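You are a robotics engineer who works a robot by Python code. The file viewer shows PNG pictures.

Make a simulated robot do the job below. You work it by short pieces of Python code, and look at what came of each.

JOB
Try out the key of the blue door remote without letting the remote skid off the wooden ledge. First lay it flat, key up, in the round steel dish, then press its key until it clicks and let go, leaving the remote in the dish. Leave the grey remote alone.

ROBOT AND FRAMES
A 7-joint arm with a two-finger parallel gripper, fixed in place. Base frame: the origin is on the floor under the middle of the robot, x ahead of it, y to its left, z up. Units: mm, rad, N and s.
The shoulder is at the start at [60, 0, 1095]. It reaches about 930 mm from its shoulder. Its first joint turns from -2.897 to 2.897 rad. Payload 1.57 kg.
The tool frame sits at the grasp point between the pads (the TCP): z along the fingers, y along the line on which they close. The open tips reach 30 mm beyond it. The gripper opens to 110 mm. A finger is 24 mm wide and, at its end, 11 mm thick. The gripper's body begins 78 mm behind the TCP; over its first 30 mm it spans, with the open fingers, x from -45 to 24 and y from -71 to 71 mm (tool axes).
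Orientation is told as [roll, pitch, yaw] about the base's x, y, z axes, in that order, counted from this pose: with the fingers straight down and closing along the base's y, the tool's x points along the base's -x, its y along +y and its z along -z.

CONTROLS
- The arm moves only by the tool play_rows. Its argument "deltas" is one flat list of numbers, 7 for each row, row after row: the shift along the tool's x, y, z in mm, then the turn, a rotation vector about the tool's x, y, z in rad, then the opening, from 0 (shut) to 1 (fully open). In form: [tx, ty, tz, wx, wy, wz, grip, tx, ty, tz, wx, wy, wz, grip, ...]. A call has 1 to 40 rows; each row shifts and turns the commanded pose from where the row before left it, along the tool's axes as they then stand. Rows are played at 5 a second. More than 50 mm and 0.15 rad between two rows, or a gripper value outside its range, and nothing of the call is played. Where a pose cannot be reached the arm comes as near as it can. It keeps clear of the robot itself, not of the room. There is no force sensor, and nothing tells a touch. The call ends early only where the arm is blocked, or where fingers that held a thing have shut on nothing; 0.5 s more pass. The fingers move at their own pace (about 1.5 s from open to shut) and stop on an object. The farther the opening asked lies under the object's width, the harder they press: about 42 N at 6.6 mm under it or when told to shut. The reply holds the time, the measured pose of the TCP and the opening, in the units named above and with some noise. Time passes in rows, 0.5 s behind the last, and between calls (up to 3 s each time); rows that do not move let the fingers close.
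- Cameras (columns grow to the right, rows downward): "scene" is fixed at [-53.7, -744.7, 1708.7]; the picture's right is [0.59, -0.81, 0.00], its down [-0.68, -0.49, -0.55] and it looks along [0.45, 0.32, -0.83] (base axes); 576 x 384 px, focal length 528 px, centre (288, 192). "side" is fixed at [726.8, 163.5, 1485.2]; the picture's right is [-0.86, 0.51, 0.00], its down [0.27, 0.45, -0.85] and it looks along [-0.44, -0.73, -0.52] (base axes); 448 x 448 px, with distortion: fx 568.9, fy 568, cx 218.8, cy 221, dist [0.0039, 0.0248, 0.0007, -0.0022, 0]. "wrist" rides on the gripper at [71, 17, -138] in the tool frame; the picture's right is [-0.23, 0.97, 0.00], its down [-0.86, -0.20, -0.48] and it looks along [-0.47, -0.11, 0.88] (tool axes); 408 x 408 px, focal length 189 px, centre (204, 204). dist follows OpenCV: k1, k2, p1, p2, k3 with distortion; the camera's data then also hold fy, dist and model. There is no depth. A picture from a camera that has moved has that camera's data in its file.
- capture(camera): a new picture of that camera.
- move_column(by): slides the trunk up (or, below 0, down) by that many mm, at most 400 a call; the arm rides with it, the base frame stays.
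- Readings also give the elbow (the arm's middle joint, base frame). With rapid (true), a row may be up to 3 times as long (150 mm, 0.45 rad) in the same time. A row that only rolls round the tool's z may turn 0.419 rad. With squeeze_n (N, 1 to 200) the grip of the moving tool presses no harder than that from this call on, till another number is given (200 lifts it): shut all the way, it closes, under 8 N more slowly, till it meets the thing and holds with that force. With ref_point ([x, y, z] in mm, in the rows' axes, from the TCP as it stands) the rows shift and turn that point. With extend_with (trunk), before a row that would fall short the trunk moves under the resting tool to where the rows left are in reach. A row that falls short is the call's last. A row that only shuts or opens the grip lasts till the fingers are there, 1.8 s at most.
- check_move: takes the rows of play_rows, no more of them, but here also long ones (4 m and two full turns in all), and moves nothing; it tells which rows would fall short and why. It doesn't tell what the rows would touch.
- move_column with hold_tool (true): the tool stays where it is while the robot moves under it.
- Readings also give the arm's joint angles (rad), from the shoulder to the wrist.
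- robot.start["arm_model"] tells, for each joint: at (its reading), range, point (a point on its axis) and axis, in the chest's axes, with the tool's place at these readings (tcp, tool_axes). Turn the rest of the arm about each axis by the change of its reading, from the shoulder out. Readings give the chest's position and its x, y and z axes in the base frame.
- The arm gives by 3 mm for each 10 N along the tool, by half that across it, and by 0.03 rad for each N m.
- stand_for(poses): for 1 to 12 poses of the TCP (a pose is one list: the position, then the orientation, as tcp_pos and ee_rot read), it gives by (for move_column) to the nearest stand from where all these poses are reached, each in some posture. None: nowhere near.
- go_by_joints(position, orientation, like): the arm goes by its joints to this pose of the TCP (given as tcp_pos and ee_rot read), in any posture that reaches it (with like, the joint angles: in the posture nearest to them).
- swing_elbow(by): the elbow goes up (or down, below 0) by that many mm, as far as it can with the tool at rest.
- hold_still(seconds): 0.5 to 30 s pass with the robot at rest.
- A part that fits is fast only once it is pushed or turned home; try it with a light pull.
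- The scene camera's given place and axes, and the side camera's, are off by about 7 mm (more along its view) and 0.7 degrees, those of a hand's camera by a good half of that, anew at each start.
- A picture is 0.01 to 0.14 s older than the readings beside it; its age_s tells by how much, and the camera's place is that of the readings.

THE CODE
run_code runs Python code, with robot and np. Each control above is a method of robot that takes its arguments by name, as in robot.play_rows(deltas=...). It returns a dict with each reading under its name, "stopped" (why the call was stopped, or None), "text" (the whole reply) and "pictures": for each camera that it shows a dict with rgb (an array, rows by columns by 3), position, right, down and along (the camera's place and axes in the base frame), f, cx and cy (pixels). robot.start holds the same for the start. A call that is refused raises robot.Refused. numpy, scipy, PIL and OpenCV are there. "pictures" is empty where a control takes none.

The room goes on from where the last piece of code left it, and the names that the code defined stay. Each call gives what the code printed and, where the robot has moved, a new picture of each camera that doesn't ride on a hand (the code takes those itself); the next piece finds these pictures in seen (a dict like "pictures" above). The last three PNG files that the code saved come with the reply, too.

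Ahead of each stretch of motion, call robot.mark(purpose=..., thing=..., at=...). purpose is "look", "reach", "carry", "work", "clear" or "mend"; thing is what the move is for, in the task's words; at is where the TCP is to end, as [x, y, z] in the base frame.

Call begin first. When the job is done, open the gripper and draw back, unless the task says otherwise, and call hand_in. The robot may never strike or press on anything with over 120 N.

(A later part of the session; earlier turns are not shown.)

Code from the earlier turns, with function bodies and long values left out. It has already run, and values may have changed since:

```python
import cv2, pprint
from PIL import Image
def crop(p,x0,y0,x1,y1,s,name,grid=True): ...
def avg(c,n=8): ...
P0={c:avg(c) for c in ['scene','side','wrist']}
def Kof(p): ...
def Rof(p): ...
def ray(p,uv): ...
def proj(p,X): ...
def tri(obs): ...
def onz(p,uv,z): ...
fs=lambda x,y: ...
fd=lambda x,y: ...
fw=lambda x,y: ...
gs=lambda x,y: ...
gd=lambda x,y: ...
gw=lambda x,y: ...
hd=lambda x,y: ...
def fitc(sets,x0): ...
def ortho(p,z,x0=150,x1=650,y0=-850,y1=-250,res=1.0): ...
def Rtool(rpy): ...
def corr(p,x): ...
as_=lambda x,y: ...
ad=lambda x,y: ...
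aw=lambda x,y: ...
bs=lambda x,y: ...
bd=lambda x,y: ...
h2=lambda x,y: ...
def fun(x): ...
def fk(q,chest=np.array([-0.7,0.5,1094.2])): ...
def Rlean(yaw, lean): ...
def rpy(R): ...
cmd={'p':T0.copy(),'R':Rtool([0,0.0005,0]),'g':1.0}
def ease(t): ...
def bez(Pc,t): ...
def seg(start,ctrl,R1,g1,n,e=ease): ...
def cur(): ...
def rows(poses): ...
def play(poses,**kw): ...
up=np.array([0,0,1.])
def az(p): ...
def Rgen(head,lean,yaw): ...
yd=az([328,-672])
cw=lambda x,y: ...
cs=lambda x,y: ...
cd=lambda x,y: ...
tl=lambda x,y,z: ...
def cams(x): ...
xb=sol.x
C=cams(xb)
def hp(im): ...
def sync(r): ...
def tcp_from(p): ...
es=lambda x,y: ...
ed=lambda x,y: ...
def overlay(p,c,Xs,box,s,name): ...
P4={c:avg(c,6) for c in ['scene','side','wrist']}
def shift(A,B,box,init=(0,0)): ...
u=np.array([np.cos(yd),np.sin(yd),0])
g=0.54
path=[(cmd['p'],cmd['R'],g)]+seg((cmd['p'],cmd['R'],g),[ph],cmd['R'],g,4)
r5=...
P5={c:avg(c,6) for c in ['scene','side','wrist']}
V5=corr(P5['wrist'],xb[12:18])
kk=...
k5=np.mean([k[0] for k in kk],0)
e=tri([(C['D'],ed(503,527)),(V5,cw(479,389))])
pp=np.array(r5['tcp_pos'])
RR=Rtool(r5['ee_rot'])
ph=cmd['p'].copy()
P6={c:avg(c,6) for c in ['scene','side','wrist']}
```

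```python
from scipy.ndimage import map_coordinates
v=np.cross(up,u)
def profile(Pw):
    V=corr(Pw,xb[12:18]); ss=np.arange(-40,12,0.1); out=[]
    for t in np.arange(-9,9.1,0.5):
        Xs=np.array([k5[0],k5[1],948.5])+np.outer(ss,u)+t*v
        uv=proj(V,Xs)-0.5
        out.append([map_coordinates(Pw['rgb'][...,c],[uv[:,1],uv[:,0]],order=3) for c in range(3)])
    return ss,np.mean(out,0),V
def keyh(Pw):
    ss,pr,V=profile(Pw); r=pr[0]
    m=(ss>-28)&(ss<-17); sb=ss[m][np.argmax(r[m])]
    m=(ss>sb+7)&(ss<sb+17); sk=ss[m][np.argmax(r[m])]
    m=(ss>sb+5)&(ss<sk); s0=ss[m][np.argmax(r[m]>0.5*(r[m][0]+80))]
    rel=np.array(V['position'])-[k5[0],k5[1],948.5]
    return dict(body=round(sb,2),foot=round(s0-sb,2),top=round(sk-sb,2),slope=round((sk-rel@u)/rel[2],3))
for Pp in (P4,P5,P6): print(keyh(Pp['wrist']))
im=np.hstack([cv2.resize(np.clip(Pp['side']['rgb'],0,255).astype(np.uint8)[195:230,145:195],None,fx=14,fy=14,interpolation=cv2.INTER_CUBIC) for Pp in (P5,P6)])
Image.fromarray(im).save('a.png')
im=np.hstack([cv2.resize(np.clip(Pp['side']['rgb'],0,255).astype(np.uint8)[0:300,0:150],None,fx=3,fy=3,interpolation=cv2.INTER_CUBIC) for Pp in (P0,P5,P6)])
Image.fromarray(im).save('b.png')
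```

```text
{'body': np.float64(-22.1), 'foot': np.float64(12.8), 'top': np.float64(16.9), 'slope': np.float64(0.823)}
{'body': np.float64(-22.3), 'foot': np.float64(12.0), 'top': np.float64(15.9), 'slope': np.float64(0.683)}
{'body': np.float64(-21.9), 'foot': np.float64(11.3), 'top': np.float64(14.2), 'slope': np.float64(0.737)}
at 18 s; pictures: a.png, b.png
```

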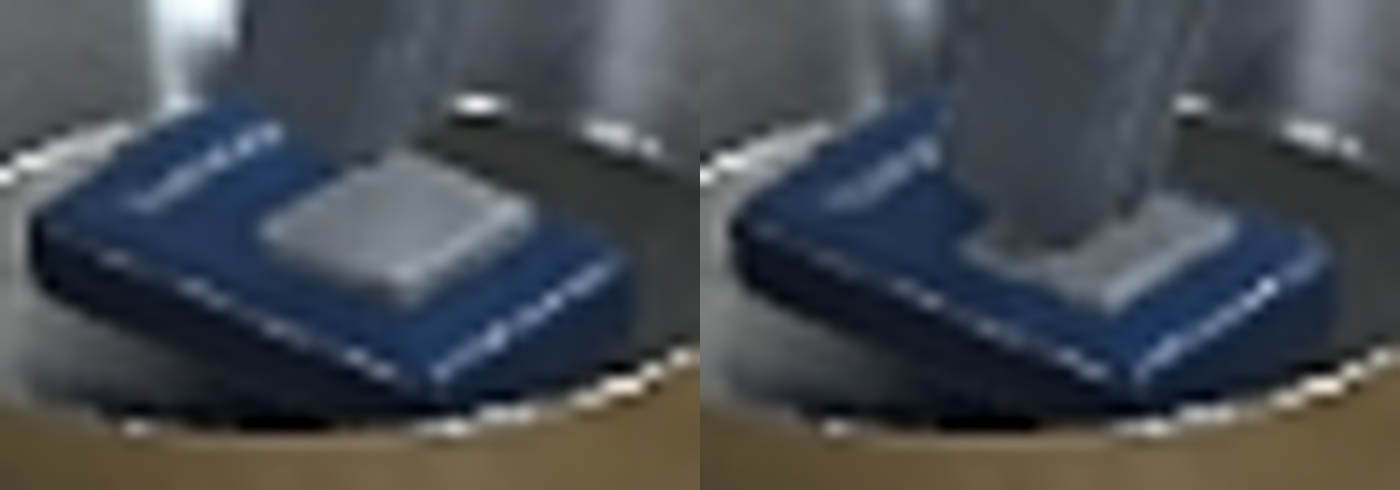

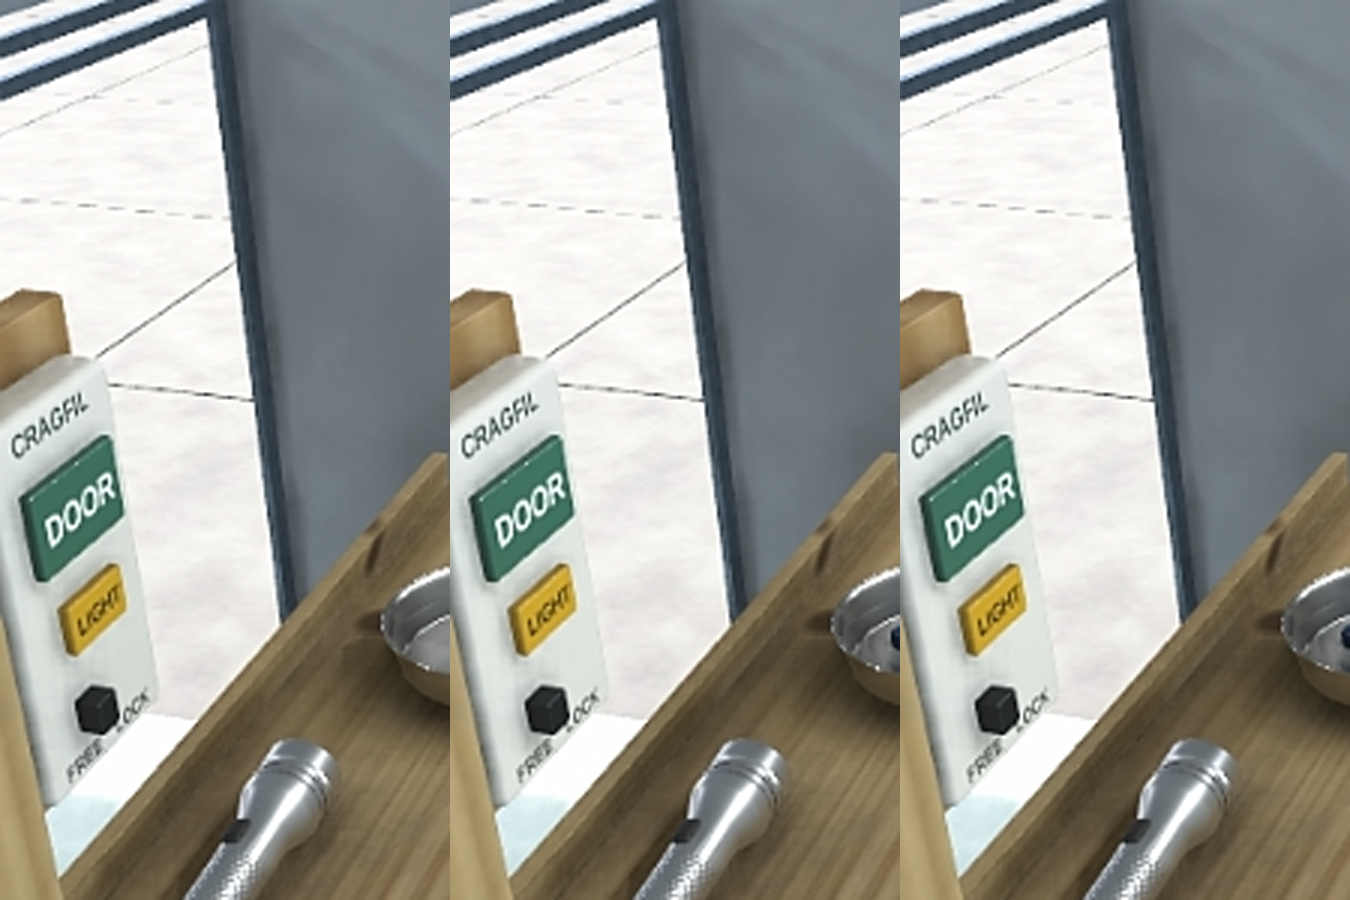

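```python
robot.mark(purpose='work',thing='key of the blue door remote',at=[float(v) for v in ph-19.5*up])
r7=play([(ph-19.5*up,cmd['R'],0.0)])
P7={c:avg(c,6) for c in ['scene','side','wrist']}
print(tcp_from(P7['wrist'])[0])
print('hand side',shift(P6['side'],P7['side'],(156,148,185,175),(0,0)))
print('remote in wrist',shift(P6['wrist'],P7['wrist'],(168,140,220,162)))
print('key in wrist',shift(P6['wrist'],P7['wrist'],(180,162,213,174)))
print('dish',shift(P6['side'],P7['side'],(125,226,210,242)))
print(keyh(P7['wrist']))
crop(P7['wrist'],160,130,240,210,12,'c.png'); crop(P7['side'],110,140,230,260,8,'b.png')
```

```text
time: 18.4
tcp_pos: [323.1, -661.3, 986.1]
ee_rot: [-0.002, -0.332, -1.188]
width: 0.0
joint angles: [1.192, 0.803, 0.183, 0.805, 0.003, 1.018, -0.005]
elbow: [158.8, -245.8, 1257.4]
joints allow a turn about the tool's z of: [2.967, -2.967]
trunk travel left (down, up): [-502.0, 88.0]
chest position: [0.3, -0.5, 1095.2]
chest axes: [[1.0, 0.0001, 0.0003], [-0.0001, 1.0, -0.0007], [-0.0003, 0.0007, 1.0]]
stopped None cmd [ 322.342 -662.325  979.5  ] [-0.005 -0.329 -1.189]
[ 325.746 -659.18   986.41 ]
hand side (0.993, array([0.061, 0.099]))
remote in wrist (0.996, array([0.101, 0.014]))
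key in wrist (0.997, array([0.009, 0.043]))
dish (1.0, array([0.009, 0.018]))
{'body': np.float64(-22.0), 'foot': np.float64(11.3), 'top': np.float64(14.1), 'slope': np.float64(0.741)}
at 18 s; pictures: scene, side, c.png, b.png
```

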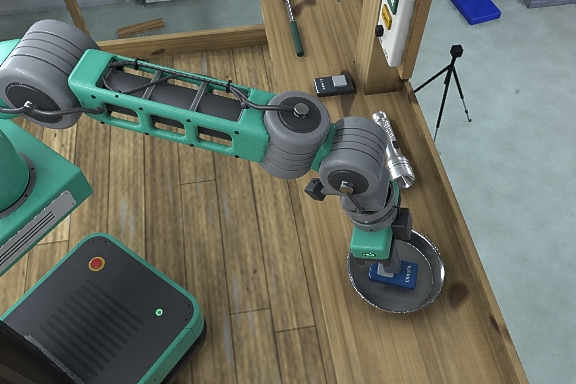

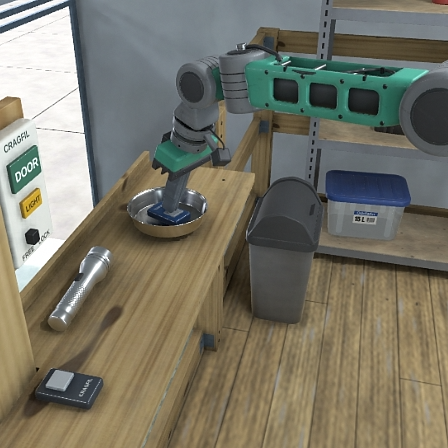

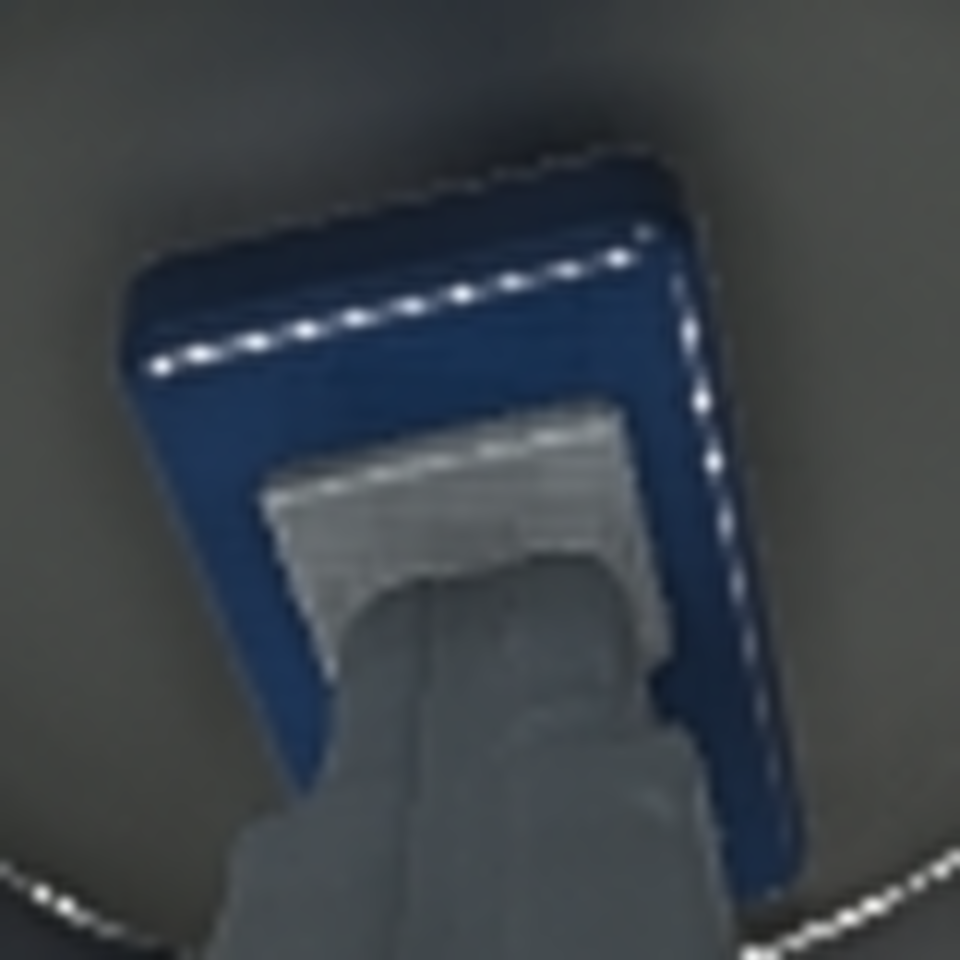

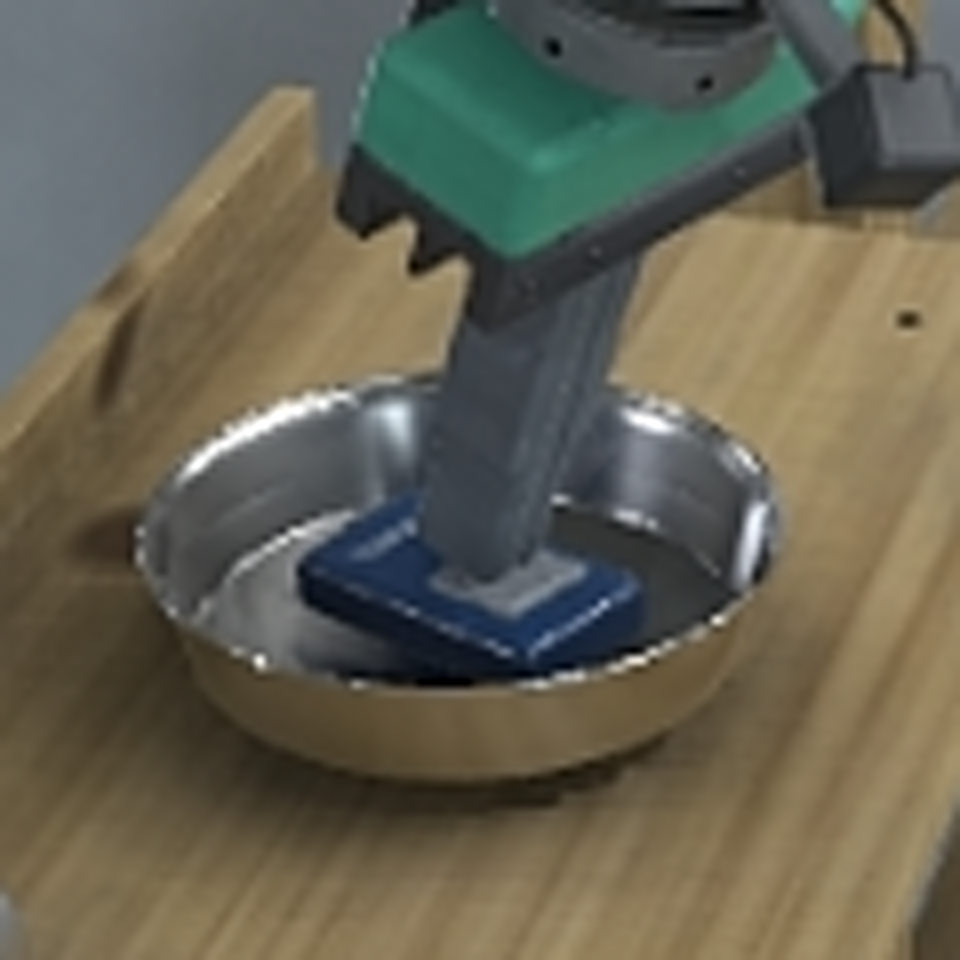

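```python
pe=ph+105*up-85*u
path=seg(cur(),[ph+25*up,ph+65*up-15*u,pe],cmd['R'],0.0,10)
path=[(p,R,1.0 if p[2]>ph[2]+12 else 0.0) for p,R,g in path]
for p,R,g in path: print(p,g)
t=robot.check_move(deltas=rows(path))['text']; print(t)
if t.startswith('every'):
    robot.mark(purpose='clear',thing='key of the blue door remote',at=[float(v) for v in pe])
    r8=play(path)
    P8={c:avg(c,6) for c in ['scene','side','wrist']}
    crop(P8['wrist'],80,80,340,300,4,'c.png'); crop(P8['scene'],335,205,455,320,8,'a.png')
    im=np.hstack([cv2.resize(np.clip(Pp['side']['rgb'],0,255).astype(np.uint8)[195:230,145:195],None,fx=10,fy=10,interpolation=cv2.INTER_CUBIC) for Pp in (P5,P7,P8)])
    Image.fromarray(im).save('b.png')
    for nm,box in (('grey',(30,362,108,412)),('torch',(45,243,118,335)),('dish',(125,226,210,242))): print(nm,shift(P0['side'],P8['side'],box))
```

```text
[ 322.332 -662.299  982.759] 0.0
[ 322.177 -661.912  992.129] 0.0
[ 321.503 -660.225 1006.481] 0.0
[ 319.737 -655.805 1024.197] 1.0
[ 316.313 -647.235 1043.437] 1.0
[ 311.03  -634.009 1062.355] 1.0
[ 304.395 -617.401 1079.228] 1.0
[ 297.702 -600.648 1092.537] 1.0
[ 292.678 -588.072 1101.063] 1.0
[ 290.808 -583.391 1104.   ] 1.0
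every row is in reach
time: 20.8
tcp_pos: [291.2, -579.9, 1103.2]
ee_rot: [0.0, -0.332, -1.192]
width: 110.0
joint angles: [1.192, 0.367, 0.227, 1.122, -0.002, 1.096, 0.002]
elbow: [123.9, -161.9, 1351.7]
joints allow a turn about the tool's z of: [2.967, -2.967]
trunk travel left (down, up): [-502.0, 88.0]
chest position: [-0.7, 0.0, 1093.6]
chest axes: [[1.0, 0.0, 0.0001], [0.0, 1.0, 0.0001], [-0.0001, -0.0001, 1.0]]
stopped None cmd [ 290.808 -583.391 1104.   ] [-0.005 -0.329 -1.189]
grey (0.999, array([-0.01 , -0.008]))
torch (0.997, array([0.02 , 0.008]))
dish (0.99, array([ 0.037, -0.015]))
at 21 s; pictures: scene, side, c.png, a.png, b.png
```

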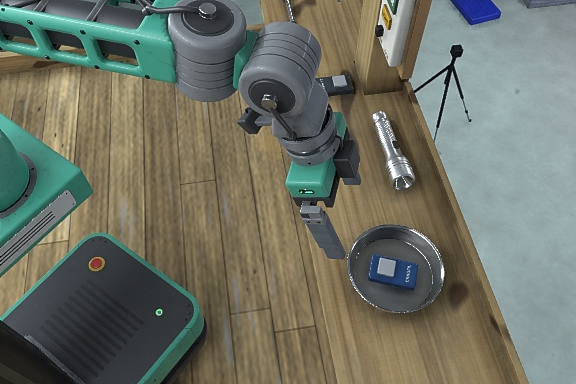

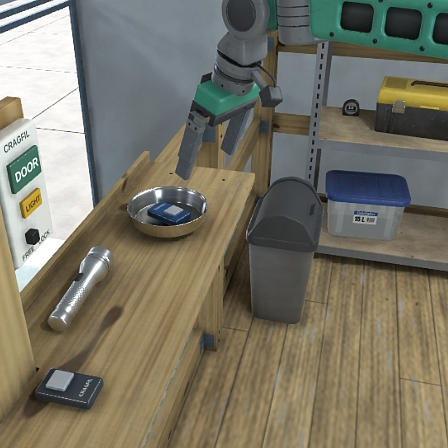

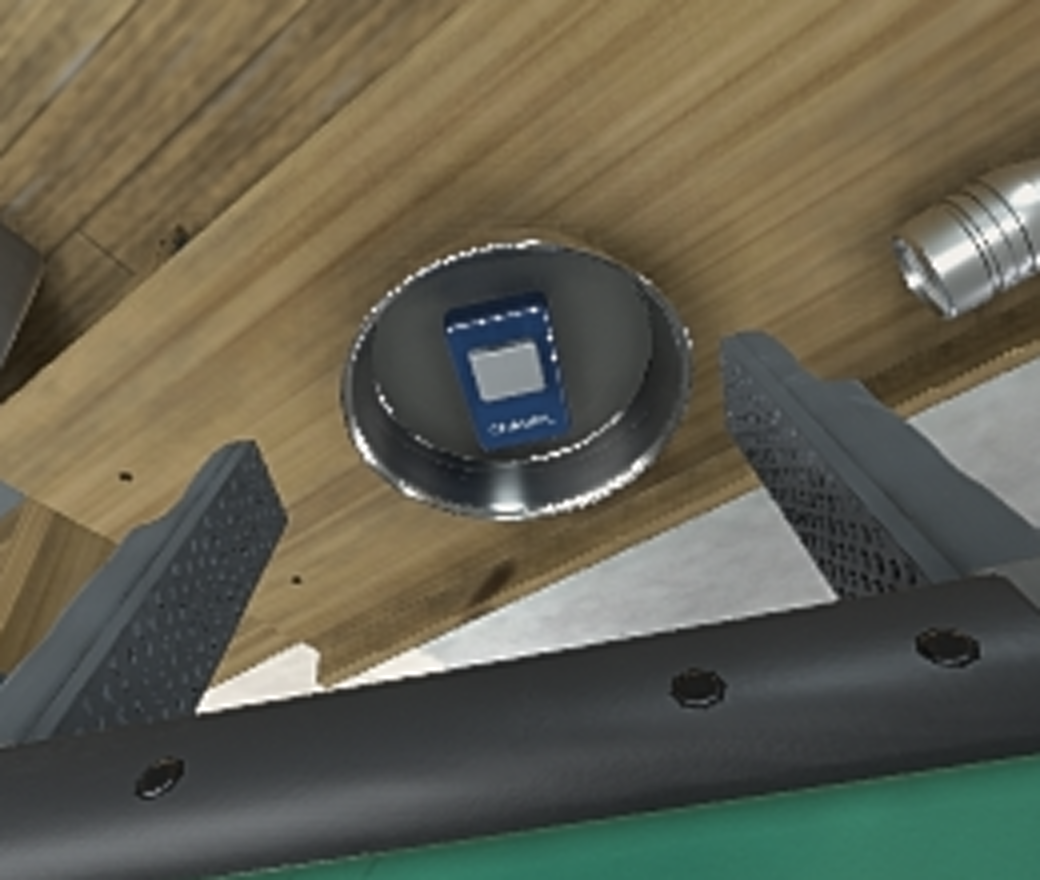

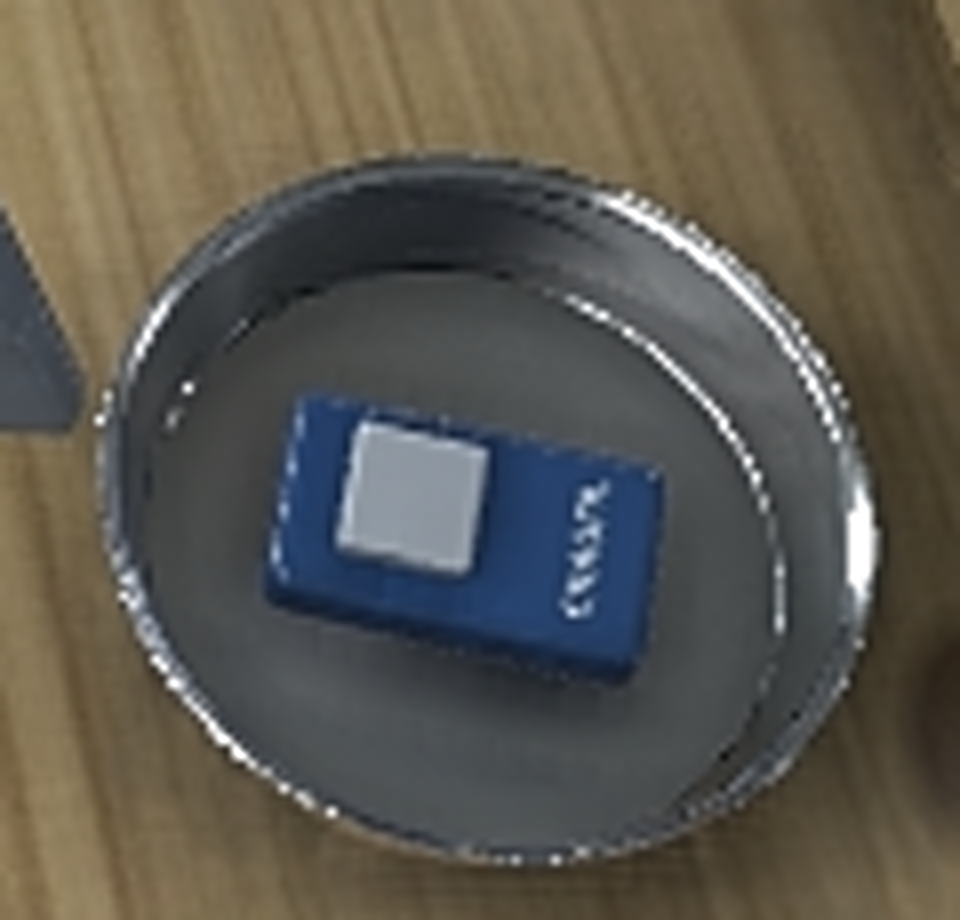

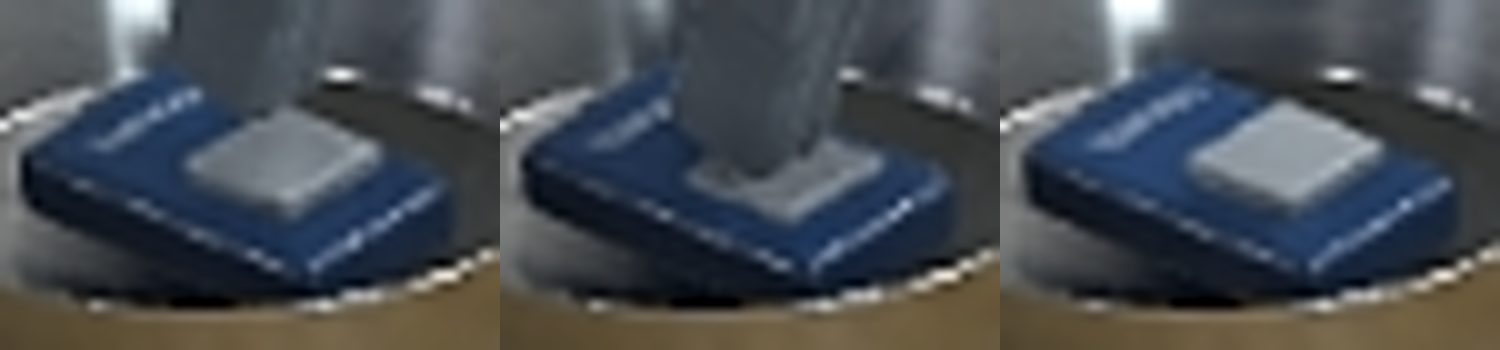

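Request:
hand_in()

```text
Handed in.
```

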